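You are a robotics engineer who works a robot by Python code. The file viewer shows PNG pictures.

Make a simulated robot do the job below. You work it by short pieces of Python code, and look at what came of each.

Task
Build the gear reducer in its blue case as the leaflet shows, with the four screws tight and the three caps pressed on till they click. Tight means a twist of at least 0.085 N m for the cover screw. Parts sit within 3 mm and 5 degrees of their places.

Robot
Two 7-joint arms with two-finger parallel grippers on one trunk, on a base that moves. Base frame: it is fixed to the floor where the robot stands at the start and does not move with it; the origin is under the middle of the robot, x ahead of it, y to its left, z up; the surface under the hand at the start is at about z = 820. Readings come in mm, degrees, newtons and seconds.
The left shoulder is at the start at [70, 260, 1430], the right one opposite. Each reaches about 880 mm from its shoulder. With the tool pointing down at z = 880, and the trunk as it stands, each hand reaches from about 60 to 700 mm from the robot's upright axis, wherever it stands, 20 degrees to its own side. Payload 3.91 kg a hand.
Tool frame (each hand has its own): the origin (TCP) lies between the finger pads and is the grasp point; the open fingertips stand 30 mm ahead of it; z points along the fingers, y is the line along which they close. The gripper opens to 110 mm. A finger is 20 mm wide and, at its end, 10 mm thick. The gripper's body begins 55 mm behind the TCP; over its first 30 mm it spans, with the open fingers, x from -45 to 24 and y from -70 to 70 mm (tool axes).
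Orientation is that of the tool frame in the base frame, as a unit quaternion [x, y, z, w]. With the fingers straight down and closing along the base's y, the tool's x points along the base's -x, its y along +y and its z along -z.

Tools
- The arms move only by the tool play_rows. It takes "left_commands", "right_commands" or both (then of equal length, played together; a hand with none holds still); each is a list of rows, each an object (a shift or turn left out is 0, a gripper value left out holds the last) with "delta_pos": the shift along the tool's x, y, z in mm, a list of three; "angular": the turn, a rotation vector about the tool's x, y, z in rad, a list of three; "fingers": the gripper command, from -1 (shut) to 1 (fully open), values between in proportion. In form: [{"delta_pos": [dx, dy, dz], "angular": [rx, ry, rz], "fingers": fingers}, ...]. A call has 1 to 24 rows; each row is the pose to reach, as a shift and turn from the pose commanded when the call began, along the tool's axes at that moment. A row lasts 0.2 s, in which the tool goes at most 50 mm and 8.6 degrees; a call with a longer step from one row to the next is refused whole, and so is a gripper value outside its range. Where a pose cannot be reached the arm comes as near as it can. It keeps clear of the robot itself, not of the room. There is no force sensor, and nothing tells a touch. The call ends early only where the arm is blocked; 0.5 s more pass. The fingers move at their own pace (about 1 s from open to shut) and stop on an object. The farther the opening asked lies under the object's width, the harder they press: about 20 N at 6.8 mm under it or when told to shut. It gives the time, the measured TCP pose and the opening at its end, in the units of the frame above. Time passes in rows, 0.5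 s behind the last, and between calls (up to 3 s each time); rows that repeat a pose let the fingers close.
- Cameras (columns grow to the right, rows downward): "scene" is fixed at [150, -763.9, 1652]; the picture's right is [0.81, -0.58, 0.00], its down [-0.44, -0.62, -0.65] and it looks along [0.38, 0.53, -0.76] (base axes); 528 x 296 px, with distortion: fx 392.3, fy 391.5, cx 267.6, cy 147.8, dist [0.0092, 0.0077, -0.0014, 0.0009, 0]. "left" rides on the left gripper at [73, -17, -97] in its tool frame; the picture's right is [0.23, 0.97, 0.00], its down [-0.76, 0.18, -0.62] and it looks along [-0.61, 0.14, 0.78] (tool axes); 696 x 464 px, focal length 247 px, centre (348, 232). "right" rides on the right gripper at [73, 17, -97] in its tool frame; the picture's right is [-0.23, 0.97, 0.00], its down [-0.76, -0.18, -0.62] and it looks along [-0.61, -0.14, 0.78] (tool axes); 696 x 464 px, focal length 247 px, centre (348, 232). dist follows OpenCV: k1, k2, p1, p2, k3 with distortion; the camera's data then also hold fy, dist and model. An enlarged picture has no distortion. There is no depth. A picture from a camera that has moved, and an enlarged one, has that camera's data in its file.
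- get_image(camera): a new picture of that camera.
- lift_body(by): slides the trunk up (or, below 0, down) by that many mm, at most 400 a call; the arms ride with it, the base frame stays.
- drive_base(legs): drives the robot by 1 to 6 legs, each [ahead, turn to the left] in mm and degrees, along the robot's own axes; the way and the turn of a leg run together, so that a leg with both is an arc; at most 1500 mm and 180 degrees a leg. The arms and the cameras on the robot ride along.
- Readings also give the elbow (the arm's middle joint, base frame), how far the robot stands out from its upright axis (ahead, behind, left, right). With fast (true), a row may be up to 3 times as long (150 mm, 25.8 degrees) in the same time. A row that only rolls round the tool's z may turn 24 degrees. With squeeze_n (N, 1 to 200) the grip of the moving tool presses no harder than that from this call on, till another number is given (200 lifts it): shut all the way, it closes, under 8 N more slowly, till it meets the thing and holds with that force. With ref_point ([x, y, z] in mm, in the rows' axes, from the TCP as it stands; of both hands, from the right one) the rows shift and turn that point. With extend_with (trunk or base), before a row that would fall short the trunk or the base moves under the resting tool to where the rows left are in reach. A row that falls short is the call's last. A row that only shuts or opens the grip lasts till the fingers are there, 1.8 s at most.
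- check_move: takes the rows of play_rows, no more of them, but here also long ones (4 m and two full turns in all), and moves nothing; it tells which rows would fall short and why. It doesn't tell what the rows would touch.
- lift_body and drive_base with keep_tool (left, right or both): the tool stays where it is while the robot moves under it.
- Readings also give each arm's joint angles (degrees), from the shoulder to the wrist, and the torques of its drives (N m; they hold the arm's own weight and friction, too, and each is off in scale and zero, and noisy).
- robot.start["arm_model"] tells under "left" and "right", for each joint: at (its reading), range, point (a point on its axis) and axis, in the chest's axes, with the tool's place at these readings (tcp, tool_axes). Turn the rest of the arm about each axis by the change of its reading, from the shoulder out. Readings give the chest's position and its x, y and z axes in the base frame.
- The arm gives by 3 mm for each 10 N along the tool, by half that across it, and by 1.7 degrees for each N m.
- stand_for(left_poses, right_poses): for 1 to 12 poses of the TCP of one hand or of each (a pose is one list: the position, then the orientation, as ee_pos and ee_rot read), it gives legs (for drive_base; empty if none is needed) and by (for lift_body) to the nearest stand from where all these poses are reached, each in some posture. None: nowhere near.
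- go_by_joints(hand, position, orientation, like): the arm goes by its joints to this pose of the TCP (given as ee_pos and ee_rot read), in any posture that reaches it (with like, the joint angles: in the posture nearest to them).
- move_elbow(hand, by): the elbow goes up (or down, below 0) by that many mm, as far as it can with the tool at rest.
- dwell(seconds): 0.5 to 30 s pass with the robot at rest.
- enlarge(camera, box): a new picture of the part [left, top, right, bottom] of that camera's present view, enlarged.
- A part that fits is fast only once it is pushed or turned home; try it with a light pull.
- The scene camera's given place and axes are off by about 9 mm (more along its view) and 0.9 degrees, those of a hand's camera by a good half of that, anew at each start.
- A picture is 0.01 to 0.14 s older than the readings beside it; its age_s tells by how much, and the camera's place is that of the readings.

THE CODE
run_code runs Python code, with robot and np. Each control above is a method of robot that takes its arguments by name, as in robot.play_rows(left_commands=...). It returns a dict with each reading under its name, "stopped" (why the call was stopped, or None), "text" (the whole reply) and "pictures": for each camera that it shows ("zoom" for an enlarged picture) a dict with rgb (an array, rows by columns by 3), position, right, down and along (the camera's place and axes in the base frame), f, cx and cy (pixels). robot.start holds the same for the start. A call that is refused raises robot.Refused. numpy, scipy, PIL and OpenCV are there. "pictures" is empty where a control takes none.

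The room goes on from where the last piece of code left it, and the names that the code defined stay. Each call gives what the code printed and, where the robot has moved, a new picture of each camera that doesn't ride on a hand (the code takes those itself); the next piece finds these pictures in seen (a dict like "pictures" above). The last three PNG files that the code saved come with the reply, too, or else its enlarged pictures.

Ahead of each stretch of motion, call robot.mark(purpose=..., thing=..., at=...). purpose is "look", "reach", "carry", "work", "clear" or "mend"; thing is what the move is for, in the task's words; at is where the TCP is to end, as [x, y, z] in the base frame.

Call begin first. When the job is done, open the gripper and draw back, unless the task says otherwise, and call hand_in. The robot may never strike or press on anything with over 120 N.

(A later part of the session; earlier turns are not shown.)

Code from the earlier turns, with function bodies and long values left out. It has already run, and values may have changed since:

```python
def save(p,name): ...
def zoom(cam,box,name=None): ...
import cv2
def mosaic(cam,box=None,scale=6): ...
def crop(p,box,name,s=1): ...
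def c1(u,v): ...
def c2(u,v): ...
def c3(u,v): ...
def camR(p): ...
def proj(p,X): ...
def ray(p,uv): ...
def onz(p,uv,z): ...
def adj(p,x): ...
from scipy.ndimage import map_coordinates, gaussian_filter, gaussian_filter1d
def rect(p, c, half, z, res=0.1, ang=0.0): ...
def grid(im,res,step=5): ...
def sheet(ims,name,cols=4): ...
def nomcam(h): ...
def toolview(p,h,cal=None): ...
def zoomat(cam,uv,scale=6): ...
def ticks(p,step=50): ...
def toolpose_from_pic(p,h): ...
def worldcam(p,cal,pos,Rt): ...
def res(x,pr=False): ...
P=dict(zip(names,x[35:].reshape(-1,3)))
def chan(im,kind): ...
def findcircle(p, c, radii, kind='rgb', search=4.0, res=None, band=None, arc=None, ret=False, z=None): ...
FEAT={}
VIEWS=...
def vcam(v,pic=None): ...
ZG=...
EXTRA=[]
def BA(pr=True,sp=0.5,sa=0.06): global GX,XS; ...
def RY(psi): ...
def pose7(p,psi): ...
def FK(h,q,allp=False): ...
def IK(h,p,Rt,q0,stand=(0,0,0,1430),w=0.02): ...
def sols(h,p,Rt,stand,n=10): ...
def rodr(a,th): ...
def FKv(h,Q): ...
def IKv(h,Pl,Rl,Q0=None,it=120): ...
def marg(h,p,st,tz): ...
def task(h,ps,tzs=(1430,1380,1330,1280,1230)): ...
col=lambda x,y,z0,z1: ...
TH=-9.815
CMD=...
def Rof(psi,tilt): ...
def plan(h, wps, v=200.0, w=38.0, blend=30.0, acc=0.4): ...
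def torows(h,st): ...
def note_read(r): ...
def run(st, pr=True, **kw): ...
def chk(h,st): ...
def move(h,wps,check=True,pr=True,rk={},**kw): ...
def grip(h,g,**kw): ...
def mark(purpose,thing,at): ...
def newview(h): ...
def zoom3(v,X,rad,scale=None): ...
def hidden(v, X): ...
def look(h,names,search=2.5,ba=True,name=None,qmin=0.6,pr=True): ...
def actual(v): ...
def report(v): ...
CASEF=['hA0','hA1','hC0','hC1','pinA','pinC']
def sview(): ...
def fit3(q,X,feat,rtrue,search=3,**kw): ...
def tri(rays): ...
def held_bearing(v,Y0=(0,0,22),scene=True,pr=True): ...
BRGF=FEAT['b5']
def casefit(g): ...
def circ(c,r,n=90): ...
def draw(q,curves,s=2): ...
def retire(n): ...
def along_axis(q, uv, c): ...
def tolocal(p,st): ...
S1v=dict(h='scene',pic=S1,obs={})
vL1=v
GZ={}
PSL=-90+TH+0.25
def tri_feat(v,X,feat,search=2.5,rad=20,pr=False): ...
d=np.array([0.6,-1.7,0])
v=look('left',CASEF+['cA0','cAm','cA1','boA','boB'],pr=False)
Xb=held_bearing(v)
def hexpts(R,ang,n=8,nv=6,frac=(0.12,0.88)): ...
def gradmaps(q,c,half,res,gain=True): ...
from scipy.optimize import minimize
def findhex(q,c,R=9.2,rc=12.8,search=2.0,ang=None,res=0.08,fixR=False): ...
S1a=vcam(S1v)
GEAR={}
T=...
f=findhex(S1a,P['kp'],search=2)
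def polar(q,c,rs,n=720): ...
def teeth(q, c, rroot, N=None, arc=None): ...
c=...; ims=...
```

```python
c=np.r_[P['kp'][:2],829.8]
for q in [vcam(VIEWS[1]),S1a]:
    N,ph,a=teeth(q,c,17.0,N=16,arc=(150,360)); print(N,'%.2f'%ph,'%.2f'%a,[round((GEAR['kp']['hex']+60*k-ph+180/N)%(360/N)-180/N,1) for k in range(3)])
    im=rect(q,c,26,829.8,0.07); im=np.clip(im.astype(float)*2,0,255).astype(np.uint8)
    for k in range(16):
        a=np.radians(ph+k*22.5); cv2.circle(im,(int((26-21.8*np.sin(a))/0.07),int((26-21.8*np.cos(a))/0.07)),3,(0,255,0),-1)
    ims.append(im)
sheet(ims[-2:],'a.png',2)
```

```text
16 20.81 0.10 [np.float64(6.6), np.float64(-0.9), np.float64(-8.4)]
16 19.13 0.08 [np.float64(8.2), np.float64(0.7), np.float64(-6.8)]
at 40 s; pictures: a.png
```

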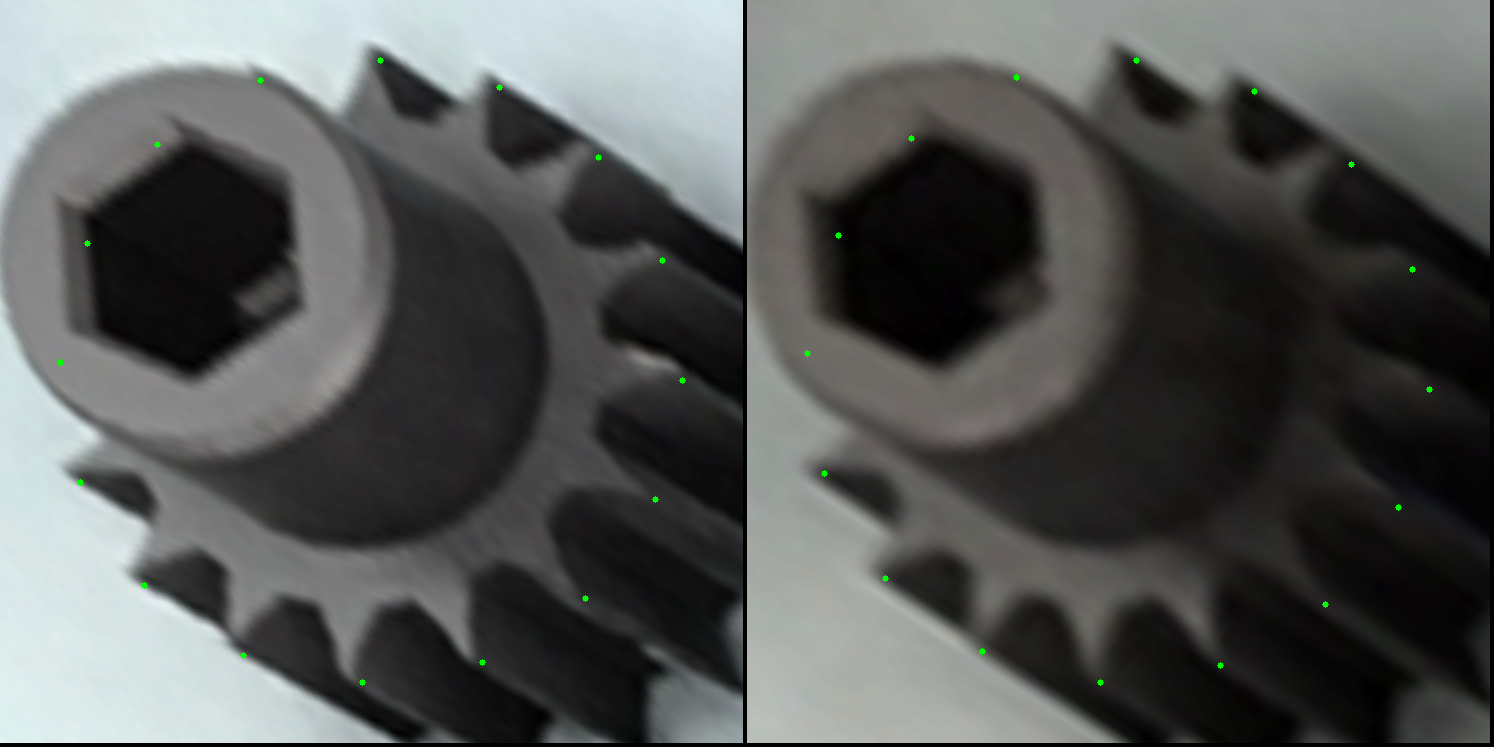

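```python
GEAR['gp'].update(N=14,key=11.1); GEAR['gg'].update(N=34,key=99.2); GEAR['kg'].update(N=32,key=82.0); GEAR['kp'].update(N=16,key=64.9)
P['rk2']=P['sh2']+(P['sh2']-P['rk1'])*[1,1,0]; P['rk2'][2]=P['rk1'][2]; FEAT['rk2']=FEAT['rk1']
f=findcircle(vcam(VIEWS[2]),P['rk2'],**FEAT['rk2']); q=vcam(VIEWS[2]); print(f['X']-P['rk2'],f['q'])
def addobs(v,n,q,f,k=1): 
    d=np.linalg.norm(f['X']-q['position']); v['obs'][n]=(np.array([(f['uv'][0]-q['cx'])/q['f'],(f['uv'][1]-q['cy'])/q['f']]),k*max(0.3/q['f'],0.04/d)/f['q']**2)
addobs(VIEWS[2],'rk2',q,f); P['rk2']=f['X']; ZG.append(['rk1','rk2'])
def err(v): return actual(v)[0]-v['cmd']
c=CMD['left']['p'].copy()
mark('clear','bearing',[c[0],c[1],970])
grip('left',42,pr=False)
g=np.r_[P['sh3'][:2],892.]
mark('reach','long shaft',g)
move('left',[dict(p=[c[0],c[1],975],b=30),dict(p=[g[0],g[1],985],g=28,b=22),dict(p=g+[0,0,22],v=130)])
v=look('left',['rk1','rk2','sh1','sh2','sh3','hA0','hA1','pinA','cA0','cAm','cA1','b2','b4'],name='a.png')
save(v['pic'],'b.png')
s=sview(); zs=zoom3(s,P['ringA']+[0,0,9],20,6); f2=findcircle(zs,P['ringA']+[0,0,9],**BRGF); print('A',f2['X']-P['ringA'],f2['q'])
```

```text
[-0.06  0.01  0.  ] 1.0
left t 43.8 cmd [584.52  70.84 914.  ] -99.6 read-cmd [ 0.58 -1.34  1.6 ] open 27.8 q [65.3, 46.2, -122.2, 120.4, -51.2, -38.6, 90.4] tq [10.49, 5.3, 4.1, 6.47, 0.08, -0.23, -0.08] chest z 1433.1
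seen ['sh2']
scene [-1.99  2.09 -8.44 -0.73 -0.04 -0.2 ] +- [0.7  0.5  0.76 0.03 0.03 0.04]
right [-6.09 -3.92  7.68  0.22 -0.11 -0.37] +- [0.18 0.12 0.25 0.03 0.04 0.05]
left [ 7.16 -1.47 -5.5  -0.24  0.29  0.25] +- [0.19 0.16 0.26 0.03 0.04 0.05]
left [ 0.16  0.43  0.59 -0.02  0.01  0.03] n 9 rms mm 0.02 worst pinA 0.05
left [ 0.49  0.74  0.14  0.01 -0.01 -0.03] n 7 rms mm 0.01 worst boB 0.03
left [ 0.01  0.59 -0.13  0.03  0.03 -0.02] n 6 rms mm 0.03 worst boB 0.07
left [-0.23  1.61 -0.13  0.    0.    0.  ] n 1 rms mm 0.00 worst sh2 0.00
ringB [ 474.46 -184.14  843.31] +- [0.22 0.27 0.33]
 act-cmd [-0.35  0.17  2.04] [ 0.13 -0.15 -0.15] | pic-cmd [-0.81 -1.55  2.75] [ 0.13 -0.16 -0.15] | read-cmd [ 0.58 -1.34  1.6 ]
A [ 0.24 -0.07  9.  ] 1.0
at 44 s; pictures: scene, a.png, b.png
```

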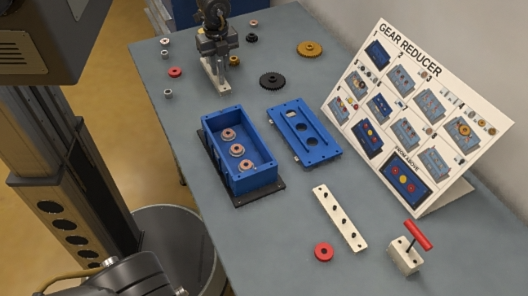

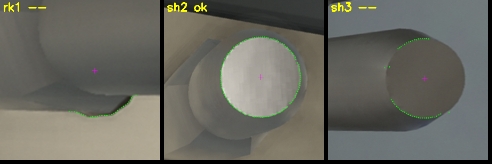

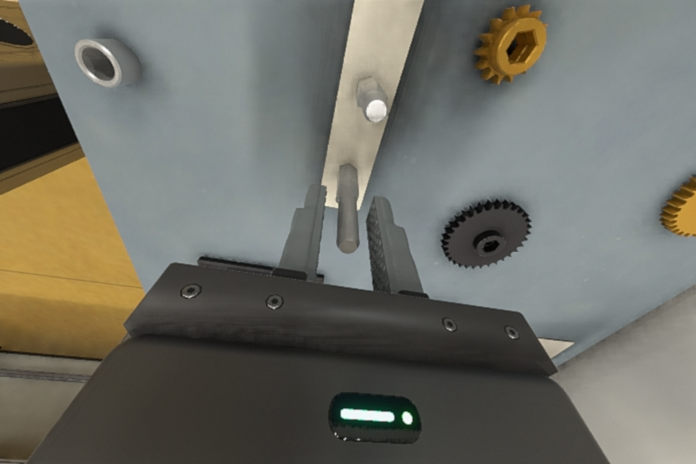

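```python
def findfeat(q,n,search=2.5,X=None):
    F=FEAT[n]; X=P[n] if X is None else X
    if F.get('hex') is not None:
        f=findhex(q,X,R=9.35,rc=12.7,search=search,ang=F['hex'],fixR=True); f['q']=float(np.clip(f['s']/1.0,0,1)); f['ok']=f['s']>0.9 and abs((f['ang']-F['hex']+30)%60-30)<3; return f
    f=findcircle(q,X,search=search,ret=True,**F)
    if f is not None: f['ok']=f['q']>0.6 and np.abs(f['r']-[r for r,s in F['radii']]).max()<0.3
    return f
def look(h,names,search=2.5,ba=True,name=None,pr=True):
    v=newview(h); ims=[]
    for n in names:
        if FEAT.get(n) is None or hidden(v,P[n]): continue
        rm=max(r for r,s in FEAT[n]['radii']); q=zoom3(v,P[n],rm+search+2)
        if q is None: continue
        f=findfeat(q,n,search)
        if f is None: continue
        cv2.putText(f['im'],n+(' ok' if f['ok'] else ' --'),(5,24),0,0.9,(255,255,0),2); ims.append(cv2.resize(f['im'],(160,160)))
        if f['ok']: addobs(v,n,q,f,2 if FEAT[n].get('hex') is not None else 1)
    if name and ims: sheet(ims,name,10)
    VIEWS.append(v)
    if ba: BA(False)
    q=vcam(v); d={n:np.linalg.norm(np.cross(P[n]-q['position'],ray(dict(q,f=1,cx=0,cy=0),o[0]))) for n,o in v['obs'].items()}
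    bad=[n for n in d if d[n]>0.35]
    if bad and len(d)>3:
        for n in bad: v['obs'].pop(n)
        BA(False)
    print('seen',{n:round(float(a),2) for n,a in d.items()}); report(v)
    return v
for n in ['sh1','sh2','sh3']: FEAT[n]=dict(radii=[(4.5,0)],kind='rgb',band=0.45)
for n in ['gp','kg','gg','kp']: FEAT[n]=dict(radii=[(12.7,0)],hex=GEAR[n]['hex'])
for n in ['gp','kg','gg']:
    q=vcam(vL1,GZ[n]); P[n][2]=839.9; f=findfeat(q,n); addobs(vL1,n,q,f,2); print(n,f['s'])
for n in ['gp','kg','gg','kp']:
    q=vcam(S1v); f=findfeat(q,n); addobs(VIEWS[0],n,q,f,8)
ZG.append(['gp','kg','gg','kp'])
ims=[]
for n in ['s1','s2','r1','yel']:
    FEAT[n]=dict(radii=[(10.9,-1),(9.2,1)],kind='gray',band=0.5) if n[0]=='s' else dict(radii=[(20.3,-1)],kind='gray' if n=='yel' else 'red',band=0.6)
    P[n]=P[n]+[1,-1,1]
    for v_,q in [(VIEWS[0],vcam(S1v)),(VIEWS[2],vcam(VIEWS[2]))]:
        f=findfeat(q,n,3); print(n,f['X'],f['r'],f['q']); ims.append(f['im'])
        addobs(v_,n,q,f,2)
sheet(ims,'b.png',4)
VIEWS.pop()
v=look('left',['rk1','rk2','sh1','sh2','sh3','s2','gp','kg','gg'],name='a.png')
for n in ['s1','s2','r1','yel','gp','sh3','b1']: print(n,P[n])
```

```text
gp 2.2487258227495137
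kg 1.909674661992634
gg 1.3793384300895903
s1 [510.21 313.79 840.05] [11.08  9.3 ] 1.0
s1 [510.35 313.31 840.05] [11.04  9.33] 0.8833333333333333
s2 [431.94 133.16 839.6 ] [11.02  9.37] 1.0
s2 [431.87 131.6  839.6 ] [11.03  9.35] 0.7583333333333333
r1 [497.32 218.38 830.54] [20.99] 0.8333333333333334
r1 [497.29 218.75 830.54] [20.94] 1.0
yel [687.05 361.   829.57] [20.] 0.9083333333333333
yel [686.54 358.25 829.57] [21.02] 0.6416666666666667
seen {'sh2': 0.01, 'sh3': 0.02, 'gp': 0.0, 'kg': 0.02}
 act-cmd [-0.28  0.15  2.02] [ 0.14 -0.13 -0.12] | pic-cmd [-0.81 -1.55  2.75] [ 0.13 -0.16 -0.15] | read-cmd [ 0.58 -1.34  1.6 ]
s1 [510.15 313.43 840.33]
s2 [431.65 132.23 840.42]
r1 [497.38 218.63 830.31]
yel [685.82 358.62 831.22]
gp [681.89 154.02 840.52]
sh3 [584.54  70.68 926.31]
b1 [543.72 379.94 834.22]
at 44 s; pictures: b.png, a.png
```

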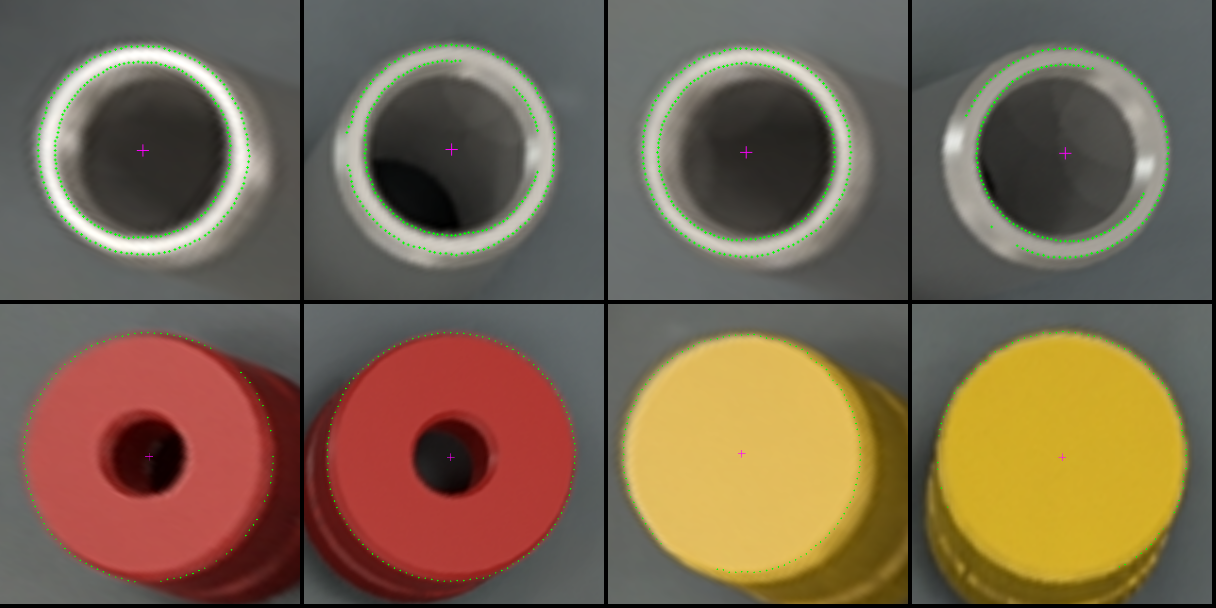

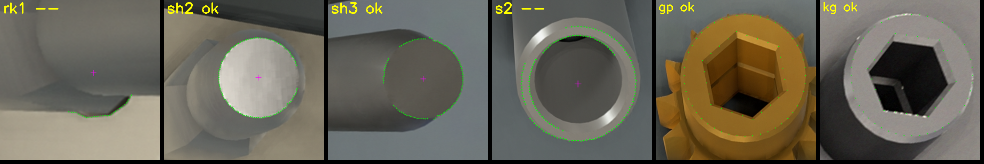

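```python
for v_ in (VIEWS[0],VIEWS[2]):
    for n in ('r1','yel'): v_['obs'].pop(n,None)
for n in ['s1','s2']: FEAT[n]=dict(radii=[(11.04,-1),(9.33,1)],kind='gray',band=0.4)
ZG.append(['s1','s2'])
ZR=lambda: P['hA0'][2]   # rim height
def shaft_model(top,L,ang):
    top=np.array(top,float); hb=top-[0,0,L]
    cur=[circ(top,4.5,30),circ(hb-[0,0,13.5],6,30),circ(hb-[0,0,15],4.5,30)]
    for dz in (0,42): cur.append(np.c_[hexpts(8.08,ang,4,frac=(0,1))[0]+hb[:2],np.full(24,hb[2]+dz)])
    return cur
def pick_shaft(n,v):
    g=np.r_[P[n][:2],ZR()-5]-err(v)
    move('left',[dict(p=g)],v=90,pr=False)
    v2=look('left',['rk1','rk2','sh1','sh2','sh3','s2','gp','kg','gg'])
    grip('left',0)
    p_,R_=actual(v2); Y=R_.T@(P[n]-p_); print('shaft top in tool',Y)
    FEAT[n]=None; Yc=Y.copy(); Yc[1]=0
    return g,Yc,R_.T@np.array([0,0,1.])
g,Ysh,up=pick_shaft('sh3',v)
t=P['ringC']+[-0.07,0.26,0]
mark('carry','long shaft',[t[0],t[1],ZR()+9])
move('left',[dict(p=g+[0,0,22],v=70,b=0),dict(p=g+[0,0,105],b=45),dict(p=[t[0],t[1],995],psi=PSL-4.7,b=25),dict(p=[t[0],t[1],ZR()+34],v=130)])
P['bA'],P['bB'],P['bC']=[P[n]+d for n,d in [('ringA',[0.24,-0.07,9]),('ringB',[-0.2,0.4,9]),('ringC',[-0.07,0.26,9])]]
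for n in ['bA','bB','bC']: FEAT[n]=BRGF
v=look('left',CASEF+['bB','cC0','cCm','cC1','boB','boC','cA0'],name='a.png')
p_,R_=actual(v); top=p_+R_@Ysh; L=88.0; bot=top-R_@up*(L+15); print('bottom',bot,bot-P['bC'])
s=sview(); zs=zoom3(s,bot+[0,0,15],25,6); z=zoom3(v,bot+[0,0,10],24)
mdl=shaft_model(bot+[0,0,L+15],L,80.2-4.7)+[circ(P['bC'],12.8)]
sheet([draw(z,mdl),draw(zs,mdl,2.6)],'b.png',1)
```

```text
seen {'sh2': 0.02, 'gp': 0.03, 'kg': 0.03}
 act-cmd [0.24 0.2  0.57] [ 0.07 -0.05 -0.08] | pic-cmd [-0.57 -1.36  1.41] [-0.01 -0.04 -0.04] | read-cmd [ 1.18 -0.64 -0.7 ]
left t 45.7 cmd [584.82  70.54 890.3 ] -99.6 read-cmd [ 1.08 -0.84 -0.5 ] open 13.4 q [61.9, 45.4, -121.8, 115.8, -47.4, -38.6, 85.9] tq [10.37, 4.82, 4.04, 6.2, 0.07, -0.1, -0.08] chest z 1433.1
shaft top in tool [ -0.2   -0.46 -35.46]
left t 49.5 cmd [ 464.12 -243.11  931.34] -104.3 read-cmd [-3.42 -0.89 -1.84] open 13.3 q [70.7, -7.7, -117.0, 88.0, -65.0, -18.0, 116.2] tq [14.83, -3.0, 7.09, 3.04, 0.04, -0.18, -0.02] chest z 1433.1
seen {'hC0': 0.01, 'bB': 0.0, 'cC0': 0.02, 'cCm': 0.0, 'cC1': 0.01, 'boB': 0.0, 'boC': 0.01}
 act-cmd [-2.2  -0.27 -1.25] [ 0.19  0.13 -0.27] | pic-cmd [-2.55 -1.27 -0.3 ] [ 0.21  0.17 -0.25] | read-cmd [-3.42 -0.89 -1.84]
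bottom [ 461.62 -243.47  862.56] [-2.5  -0.36 10.21]
at 50 s; pictures: scene, a.png, b.png
```

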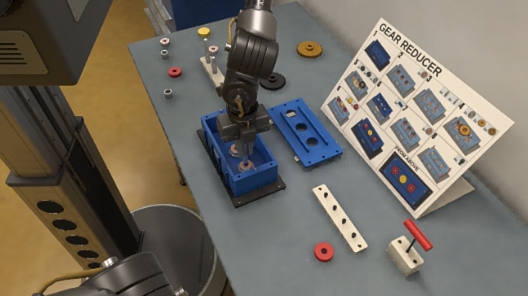

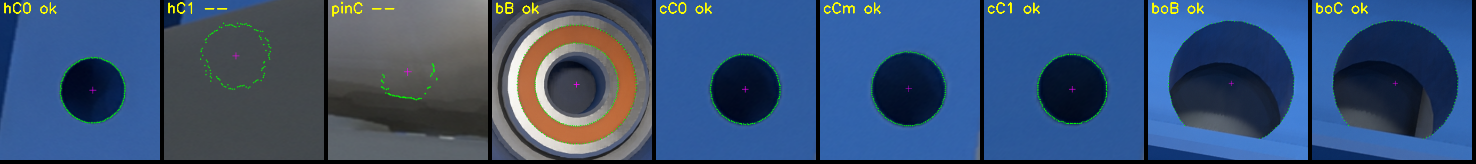

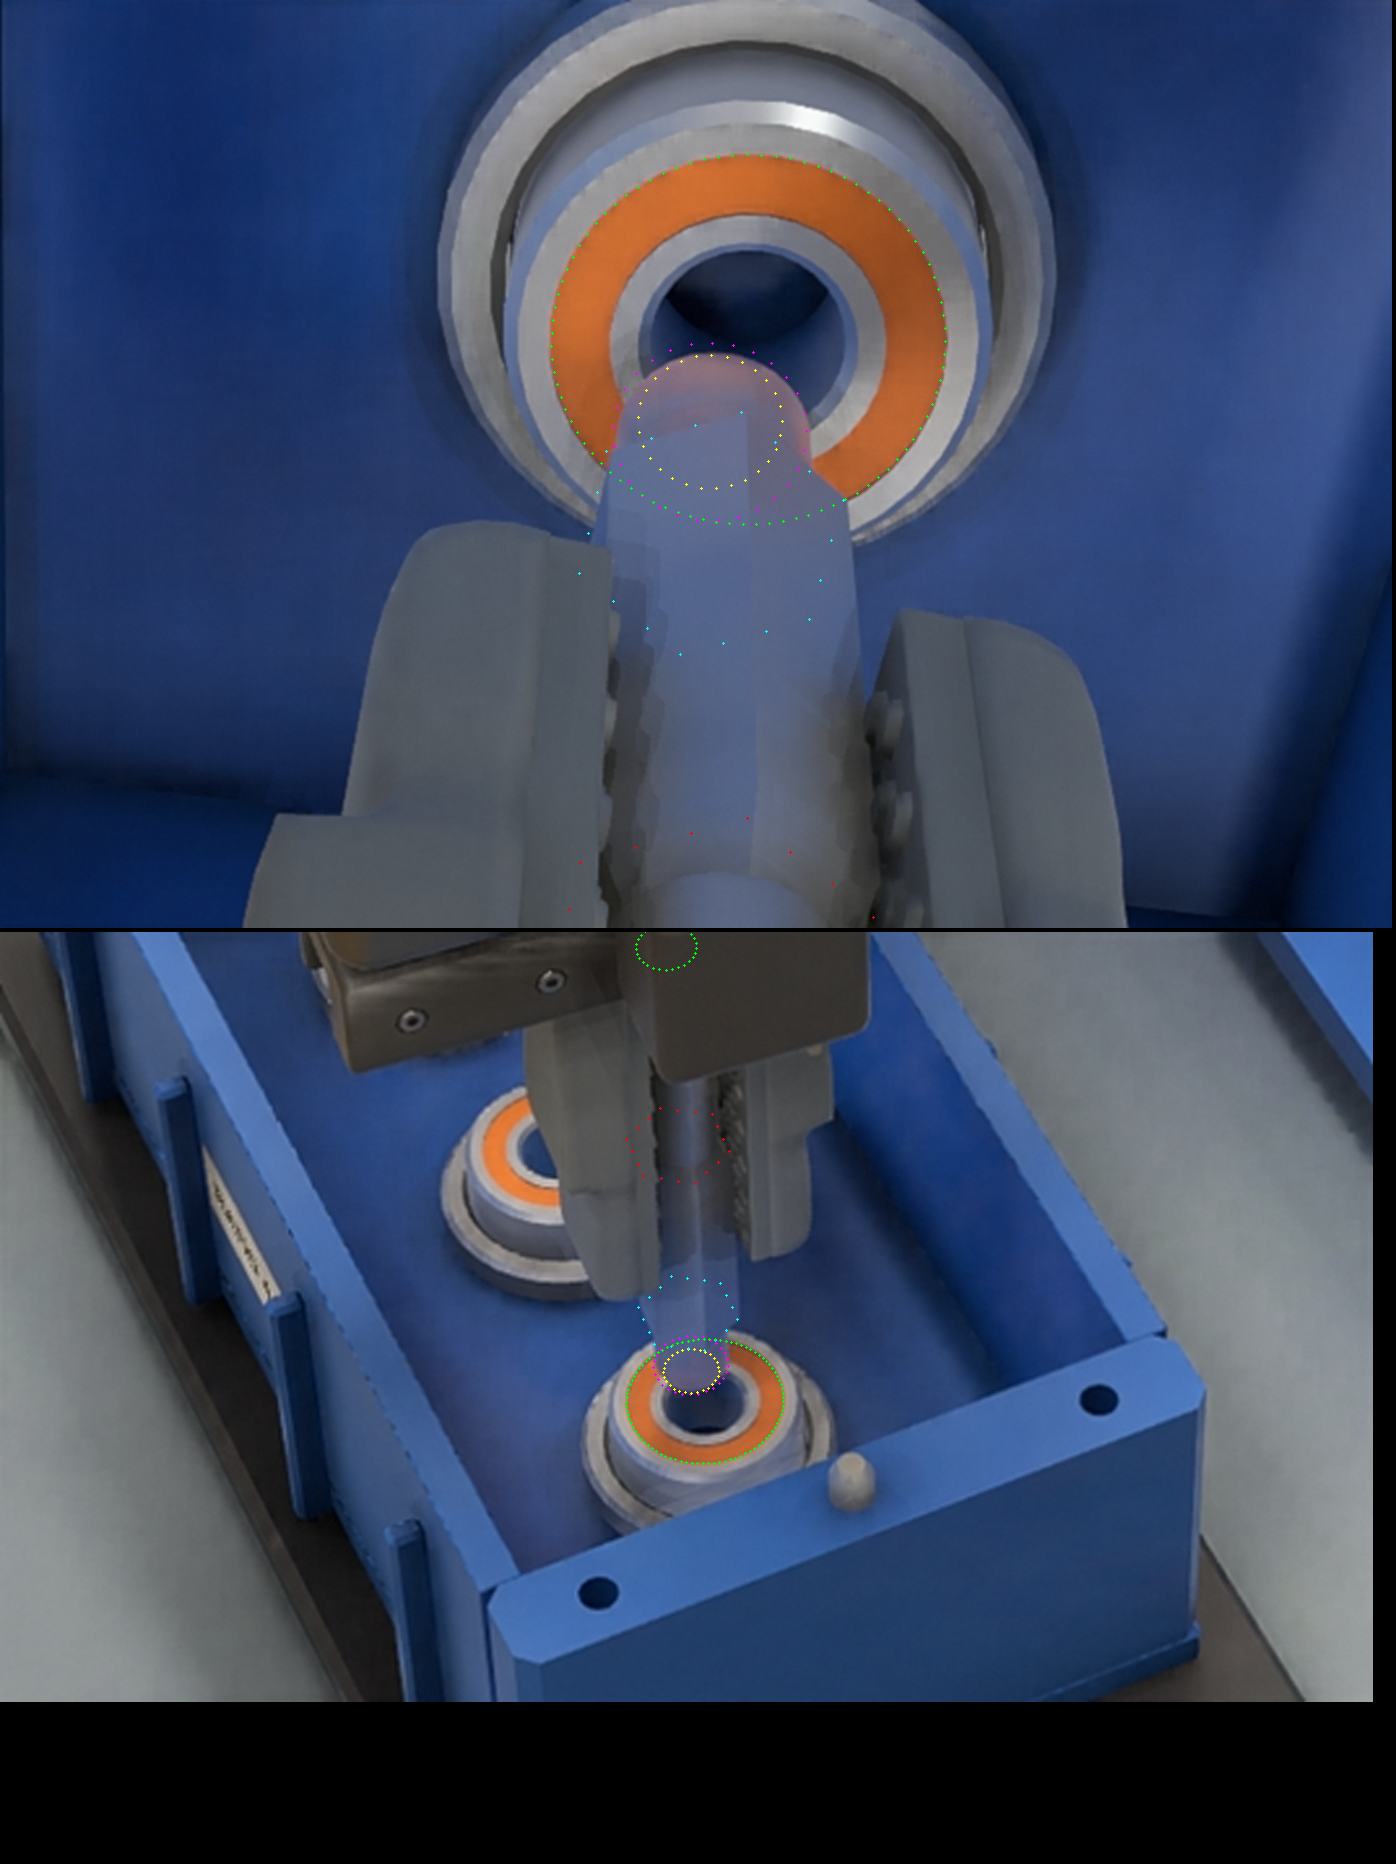

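```python
CMD['left']['p']=CMD['left']['p']+np.array([-1.9,-0.2,-1.0]); CMD['left']['psi']-=0.2; CMD['left']['tilt']=np.radians([0.16,0,0]); PSL=-90+TH
c=CMD['left']['p'].copy(); d=np.array([2.3,0.5,0])
mark('work','long shaft',c+d+[0,0,-26])
move('left',[dict(p=c+d+[0,0,-6],v=30,b=2,tilt=np.zeros(3)),dict(p=c+d+[0,0,-26],v=30)])
v=look('left',CASEF+['bB','cC0','cCm','cC1','boB','boC','cA0'])
p_,R_=actual(v); top=p_+R_@Ysh; bot=top-R_@up*(L+15); print('hex bottom - bearing',bot+[0,0,15]-P['bC'])
s=sview(); zs=zoom3(s,bot+[0,0,25],25,6); z=zoom3(v,bot+[0,0,15],24)
sheet([z['rgb'],zs['rgb']],'b.png',2)
```

```text
left t 51.2 cmd [ 464.52 -242.81  904.34] -104.5 read-cmd [ 0.08 -0.59  0.66] open 13.3 q [68.0, -7.6, -118.5, 83.9, -62.3, -18.8, 112.4] tq [13.88, -3.53, 5.3, 2.44, -0.48, -0.23, -0.12] chest z 1433.2
seen {'bB': 0.0, 'cC0': 0.01, 'cCm': 0.01, 'cC1': 0.01, 'boB': 0.01, 'boC': 0.02}
 act-cmd [0.33 0.2  0.84] [ 0.02  0.31 -0.07] | pic-cmd [ 0.13 -0.76  2.6 ] [-0.02  0.3  -0.12] | read-cmd [ 0.08 -0.59  0.66]
hex bottom - bearing [0.21 0.21 0.3 ]
at 51 s; pictures: scene, b.png
```

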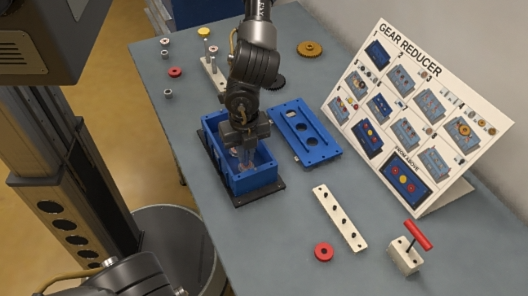

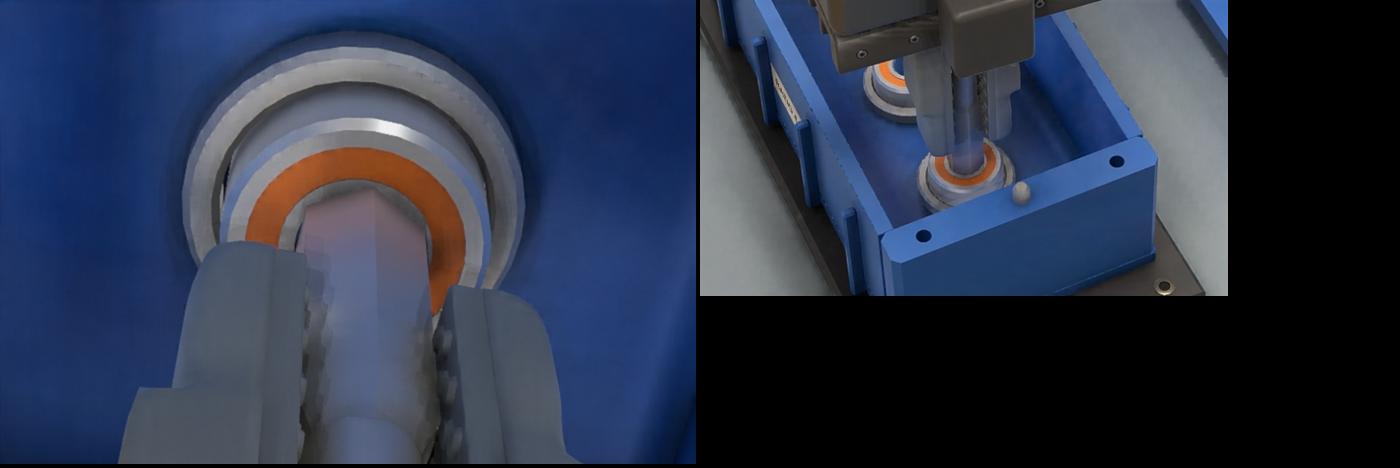

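```python
def fetch_shaft(n,thing):
    c=CMD['left']['p'].copy()
    mark('clear','shaft',[c[0],c[1],985])
    grip('left',28,pr=False)
    g=np.r_[P[n][:2],892.]
    mark('reach',thing,g)
    move('left',[dict(p=[c[0],c[1],998],b=22),dict(p=[g[0],g[1],990],psi=PSL,b=25),dict(p=g+[0,0,14],v=130)])
    v=look('left',['rk1','rk2','sh1','sh2','s2','gp','kg','gg','b2','kp'],name='a.png')
    return pick_shaft(n,v)
def carry_shaft(g,b,dpsi,thing):
    t=P[b]
    mark('carry',thing,[t[0],t[1],ZR()+9])
    move('left',[dict(p=g+[0,0,22],v=70,b=0),dict(p=g+[0,0,105],b=45),dict(p=[t[0],t[1],995],psi=PSL+dpsi,b=25),dict(p=[t[0],t[1],ZR()+33],v=130)])
def show_shaft(b,L,dpsi,names):
    v=look('left',names,name='a.png')
    p_,R_=actual(v); top=p_+R_@Ysh; bot=top-R_@up*(L+15); print('bottom',bot,bot-P[b])
    s=sview(); zs=zoom3(s,bot+[0,0,15],25,6); z=zoom3(v,bot+[0,0,10],24)
    mdl=shaft_model(bot+[0,0,L+15],L,80.2+dpsi)+[circ(P[b],12.8)]
    sheet([draw(z,mdl)[200:800,400:1100],draw(zs,mdl,3)[200:800,450:1150]],'b.png',2)
    return v,bot
FEAT['bC']=None
g,Ysh,up=fetch_shaft('sh2','short shaft')
carry_shaft(g,'bB',-1.8,'short shaft')
v,bot=show_shaft('bB',59.0,-1.8,CASEF+['bA','cA0','cAm','cA1','cC0','cCm','boA','boB','boC'])
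```

```text
left t 55.8 cmd [594.4  127.53 906.  ] -99.8 read-cmd [ 1.3  -1.33  2.3 ] open 28.4 q [62.0, 56.6, -122.2, 119.7, -43.3, -38.4, 75.4] tq [8.41, 7.35, 3.59, 5.5, 0.15, -0.11, -0.12] chest z 1433.1
seen {'rk1': 0.01, 'rk2': 0.0, 'sh1': 0.02, 'gp': 0.01, 'kg': 0.03, 'gg': 0.0}
 act-cmd [ 1.01 -0.47  1.94] [-0.04  0.1  -0.15] | pic-cmd [ 0.68 -0.63  2.74] [-0.04  0.1  -0.12] | read-cmd [ 1.3  -1.33  2.3 ]
seen {'rk1': 0.04, 'rk2': 0.01, 'sh1': 0.02, 'gp': 0.17, 'kg': 1.17}
 act-cmd [ 0.9  -0.19  1.4 ] [-0.1   0.14 -0.09] | pic-cmd [ 0.06 -1.6   3.07] [-0.12  0.13 -0.13] | read-cmd [ 0.63 -0.56  2.63]
left t 57.4 cmd [593.37 127.96 890.67] -99.8 read-cmd [ 0.63 -0.76  2.53] open 13.4 q [59.6, 55.8, -122.0, 117.0, -40.6, -38.3, 73.0] tq [9.08, 6.77, 3.79, 5.73, 0.09, -0.09, -0.08] chest z 1433.1
shaft top in tool [-0.33  0.13 -5.65]
left t 61.2 cmd [ 474.35 -184.89  930.7 ] -101.6 read-cmd [ 0.95 -0.91  0.1 ] open 13.4 q [70.5, 0.3, -117.4, 100.4, -66.1, -24.0, 122.9] tq [14.27, -2.07, 6.62, 4.18, 0.07, -0.22, -0.02] chest z 1431.2
seen {'hA1': 0.0, 'bA': 0.0, 'cA0': 0.01, 'cAm': 0.01, 'cC0': 0.01, 'cCm': 0.02, 'boA': 0.01, 'boB': 0.03, 'boC': 0.02}
 act-cmd [ 1.15 -0.27  0.77] [-0.07  0.18  0.13] | pic-cmd [ 1.61 -2.26  1.18] [-0.07  0.25  0.1 ] | read-cmd [ 0.95 -0.91  0.1 ]
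bottom [ 475.4  -185.45  863.13] [ 1.07 -0.49 15.88]
at 61 s; pictures: scene, a.png, b.png
```

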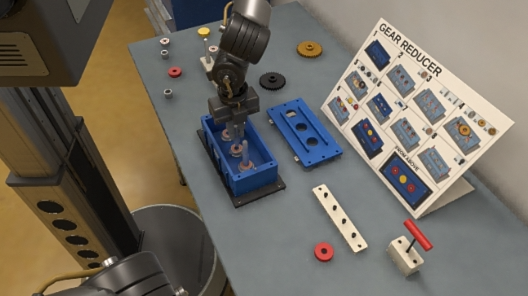

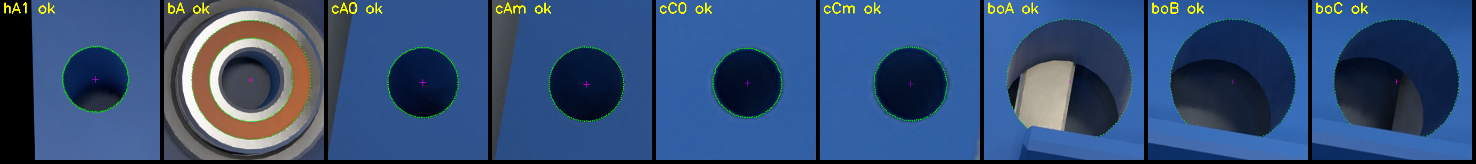

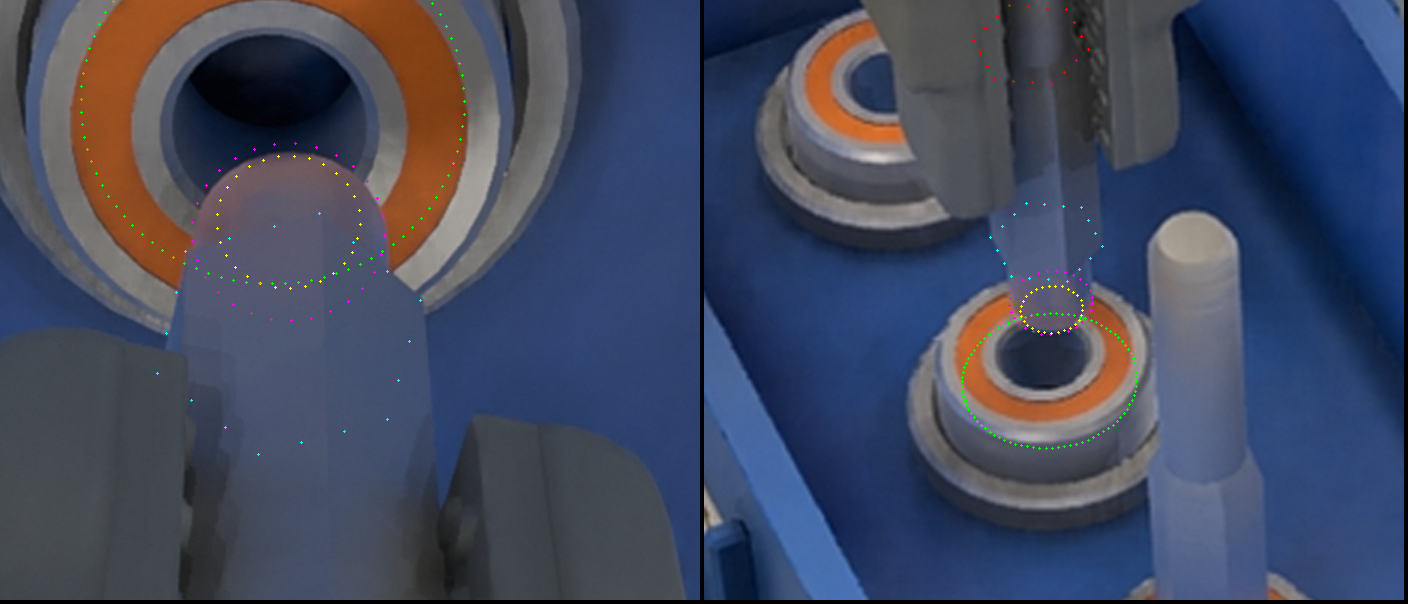

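```python
EXTRA.append(lambda g:[(g(n)[2]-g('ringA')[2]-9)/0.1 for n in ('bA','bB')])
P['bB']=P['ringB']+[-0.2,0.4,9]; P['bA']=P['ringA']+[0.24,-0.07,9]
s=sview()
for n in ['bA','bB']:
    q=zoom3(s,P[n],20,6); f=findfeat(q,n,1.5); print(n,f['q'],f['X']-P[n])
    if f['q']>0.5: addobs(VIEWS[0],n,q,f)
BA(False); report(v)
p_,R_=actual(v); bot=p_+R_@Ysh-R_@up*(59+15); print(P['bB']-P['ringB'],P['bA']-P['ringA'],bot-P['bB'])
def insert_shaft(b,bot,thing):
    c=CMD['left']['p'].copy(); d=P[b]-bot; dz=d[2]-15-0.8; d[2]=0
    mark('work',thing,c+d+[0,0,dz])
    move('left',[dict(p=c+d+[0,0,dz+20],v=30,b=2),dict(p=c+d+[0,0,dz],v=30)])
insert_shaft('bB',bot,'short shaft'); FEAT['bB']=None
v=look('left',CASEF+['bA','cA0','cAm','cA1','cC0','cCm','boA','boB','boC'])
p_,R_=actual(v); hb=p_+R_@Ysh-R_@up*59; print('hex bottom - bearing',hb-P['bB'])
s=sview(); zs=zoom3(s,hb+[0,0,10],25,6); z=zoom3(v,hb,24)
sheet([z['rgb'],zs['rgb']],'b.png',2)
```

```text
bA 0.5 [-0.01 -0.11  0.  ]
bB 0.8291666666666667 [-0.11 -0.15  0.  ]
 act-cmd [ 1.16 -0.26  0.77] [-0.07  0.18  0.13] | pic-cmd [ 1.61 -2.26  1.18] [-0.07  0.25  0.1 ] | read-cmd [ 0.95 -0.91  0.1 ]
[-0.27  0.33  8.99] [0.29 0.08 9.  ] [ 1.35 -1.19 10.42]
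left t 62.7 cmd [ 473.   -183.69  904.49] -101.6 read-cmd [ 0.5  -0.41  2.11] open 13.4 q [67.8, -0.2, -119.6, 96.2, -62.6, -25.1, 119.2] tq [12.78, -2.66, 5.66, 4.04, 0.14, 0.09, 0.01] chest z 1431.8
seen {'hA1': 0.0, 'bA': 0.0, 'cA0': 0.0, 'cC0': 0.0, 'cCm': 0.02, 'boA': 0.0, 'boB': 0.0}
 act-cmd [0.76 0.05 1.57] [-0.11  0.13  0.13] | pic-cmd [ 0.   -1.26  3.96] [-0.19  0.07  0.05] | read-cmd [ 0.5  -0.41  2.11]
hex bottom - bearing [-0.31  0.33 -0.1 ]
at 63 s; pictures: scene, b.png
```

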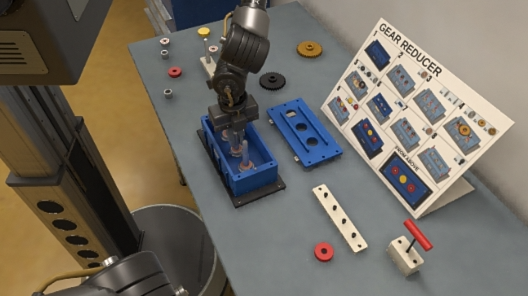

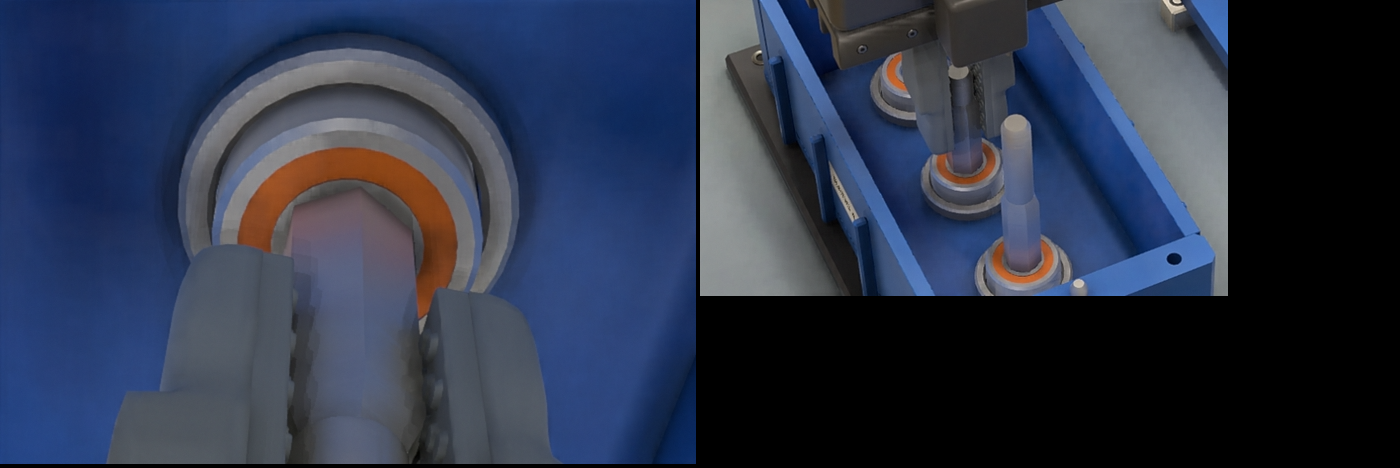

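```python
def fetch_shaft(n,thing):
    c=CMD['left']['p'].copy()
    mark('clear','shaft',[c[0],c[1],965])
    grip('left',28,pr=False)
    g=np.r_[P[n][:2],892.]
    mark('reach',thing,g)
    move('left',[dict(p=[c[0],c[1],975],b=22),dict(p=[g[0],g[1],990],psi=PSL,b=25),dict(p=g+[-0.9,0.3,14],v=130)])
    v=look('left',['rk1','rk2','sh1','s2','s1','gp','kg','b2','kp'],name='a.png')
    return pick_shaft(n,v)
g,Ysh,up=fetch_shaft('sh1','long shaft')
carry_shaft(g,'bA',0,'long shaft')
FEAT['bA']=None
v,bot=show_shaft('bA',88.0,0,CASEF+['cA0','cAm','cA1','cC0','cCm','boA','boB','boC'])
```

```text
left t 67.1 cmd [603.33 184.74 906.  ] -99.8 read-cmd [ 1.27 -1.04 -0.2 ] open 27.9 q [58.3, 66.5, -120.9, 118.6, -37.1, -36.1, 62.2] tq [6.66, 9.17, 3.63, 5.37, 0.09, 0.05, -0.09] chest z 1431.7
seen {'rk2': 0.01, 'sh1': 0.0, 'gp': 0.03, 'b2': 0.0, 'kp': 0.0}
 act-cmd [ 1.18 -0.41  0.29] [ 0.18  0.19 -0.17] | pic-cmd [ 1.16 -0.07  0.45] [ 0.18  0.2  -0.14] | read-cmd [ 1.27 -1.04 -0.2 ]
seen {'rk2': 0.0, 'gp': 0.0, 'gg': 0.01}
 act-cmd [ 1.1  -0.34  0.99] [ 0.22  0.17 -0.21] | pic-cmd [ 0.1  -0.69  1.48] [ 0.22  0.19 -0.26] | read-cmd [ 1.65 -0.52 -0.22]
left t 68.7 cmd [603.05 184.82 892.52] -99.8 read-cmd [ 1.45 -0.72 -0.02] open 13.5 q [56.5, 65.4, -120.8, 116.4, -34.9, -35.9, 60.8] tq [7.23, 9.16, 3.51, 5.35, 0.0, -0.08, -0.03] chest z 1431.7
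shaft top in tool [  0.03  -0.06 -33.25]
left t 72.5 cmd [ 484.83 -125.44  930.8 ] -99.8 read-cmd [-0.53 -1.06  0.8 ] open 13.4 q [69.5, 7.4, -119.4, 110.1, -66.3, -29.5, 126.4] tq [13.92, -1.62, 6.19, 4.91, 0.01, -0.22, 0.0] chest z 1431.4
seen {'hA0': 0.01, 'hA1': 0.01, 'cA0': 0.01, 'cAm': 0.0, 'cA1': 0.0, 'boA': 0.02, 'boB': 0.01, 'boC': 0.03}
 act-cmd [ 0.05 -0.42  1.12] [ 0.19  0.18 -0.2 ] | pic-cmd [-0.24 -1.27  2.73] [ 0.2   0.23 -0.17] | read-cmd [-0.53 -1.06  0.8 ]
bottom [ 484.97 -125.99  862.17] [ 0.17 -0.49  9.3 ]
at 73 s; pictures: scene, a.png, b.png
```

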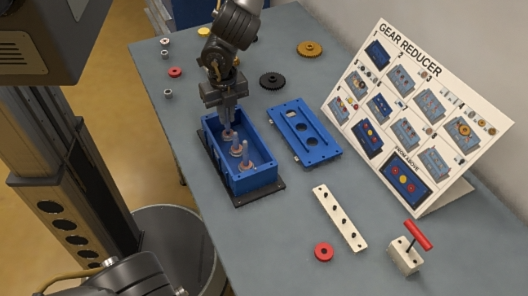

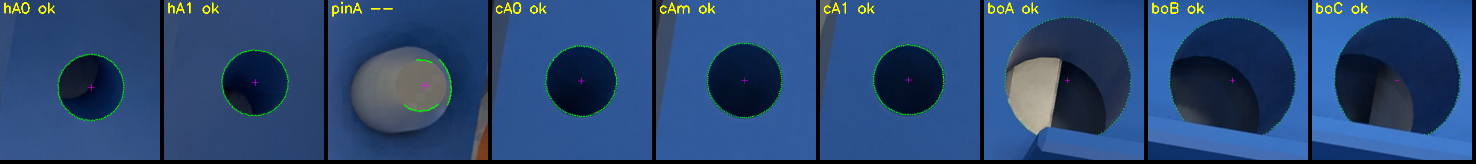

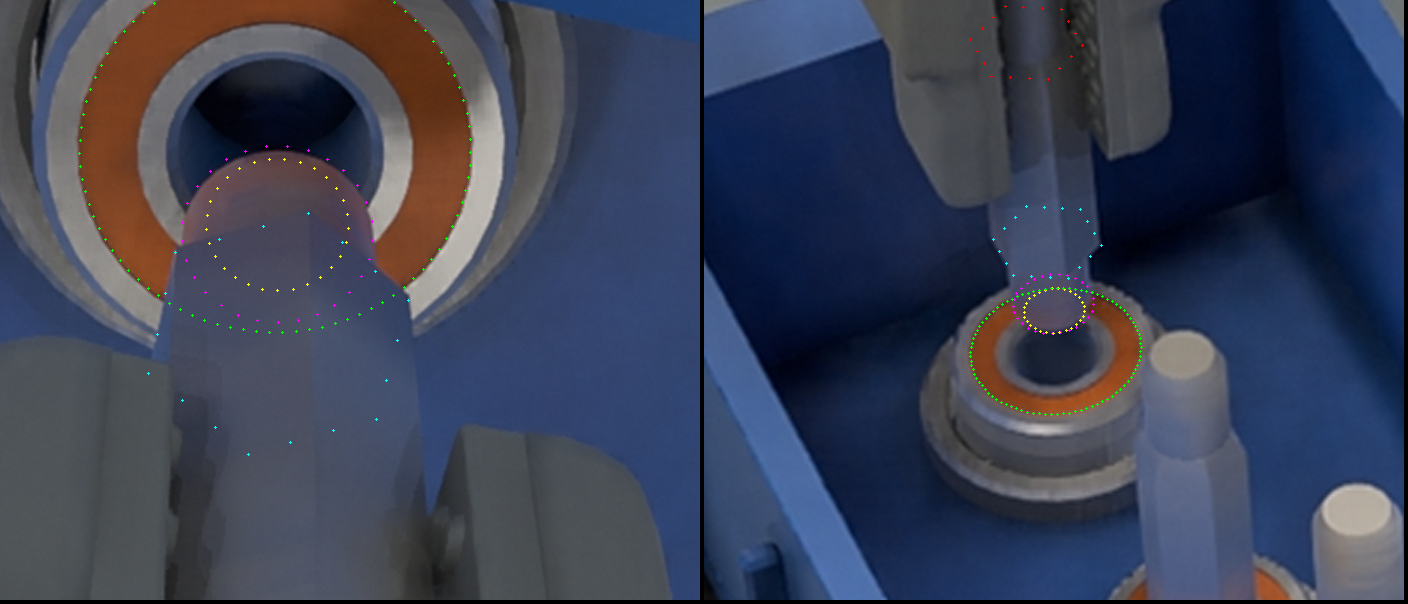

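```python
insert_shaft('bA',bot,'long shaft')
v=look('left',CASEF+['cA0','cAm','cA1','boA','boB'])
p_,R_=actual(v); hb=p_+R_@Ysh-R_@up*88; print('hex bottom - bearing',hb-P['bA'])
assert abs(hb[2]-P['bA'][2])<0.8
c=CMD['left']['p'].copy()
mark('clear','long shaft',[c[0],c[1],985])
grip('left',28,pr=False)
# the hand's yaw at the pick is chosen so that the gear's hexagon matches the shaft at the case
psi_gp=PSL-(20.2-GEAR['gp']['key'])
g=P['gp']+[0,0,23.0]
mark('reach','small gold gear',g)
move('left',[dict(p=[c[0],c[1],990],b=18),dict(p=[g[0],g[1],975],psi=psi_gp,g=40,b=50),dict(p=g+[-1,0.4,25],v=150)])
v=look('left',['rk1','rk2','gp','kg','gg','b2','kp','s2','b4'],name='a.png')
s=sview(); zs=zoom3(s,P['bB']+[0,0,35],60,4); save(zs,'b.png')
for n,L in [('A',88),('B',59),('C',88)]:
    P['t'+n]=P['b'+n]+[0,0,L]; FEAT['t'+n]=dict(radii=[(4.5,0)],kind='rgb',band=0.45)
    q=zoom3(s,P['t'+n],10,6); f=findfeat(q,'t'+n,2); print(n,f['X']-P['ring'+n],f['q'])
```

```text
left t 74.1 cmd [ 484.67 -124.94  905.7 ] -99.8 read-cmd [ 0.63 -0.06  1.4 ] open 13.4 q [66.7, 7.7, -120.2, 105.9, -63.5, -30.7, 121.6] tq [12.65, -0.23, 5.18, 3.02, -0.01, -0.32, -0.12] chest z 1431.5
seen {'hA0': 0.0, 'hA1': 0.01, 'cA0': 0.01, 'cAm': 0.0, 'cA1': 0.01, 'boA': 0.01, 'boB': 0.01}
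 act-cmd [ 0.57 -0.35  1.98] [ 0.13  0.26 -0.25] | pic-cmd [-0.13 -0.46  2.79] [ 0.15  0.27 -0.32] | read-cmd [ 0.63 -0.06  1.4 ]
hex bottom - bearing [0.46 0.01 0.05]
left t 78.7 cmd [680.62 153.93 888.96] -108.9 read-cmd [1.18 0.07 0.74] open 40.3 q [65.2, 60.3, -122.7, 104.9, -38.4, -23.8, 52.8] tq [9.32, 7.13, 4.52, 3.07, 0.08, -0.21, -0.12] chest z 1431.7
seen {'rk2': 0.0, 'gp': 0.05, 'gg': 0.01, 'b2': 0.01, 'kp': 0.01}
 act-cmd [ 1.57 -0.02  0.89] [-0.    0.19  0.29] | pic-cmd [ 0.98 -0.66  1.68] [-0.01  0.15  0.33] | read-cmd [1.18 0.07 0.74]
A [ 0.77  0.29 97.  ] 1.0
B [-0.52  0.85 67.99] 1.0
C [ 0.82  1.07 96.41] 1.0
at 79 s; pictures: scene, a.png, b.png
```

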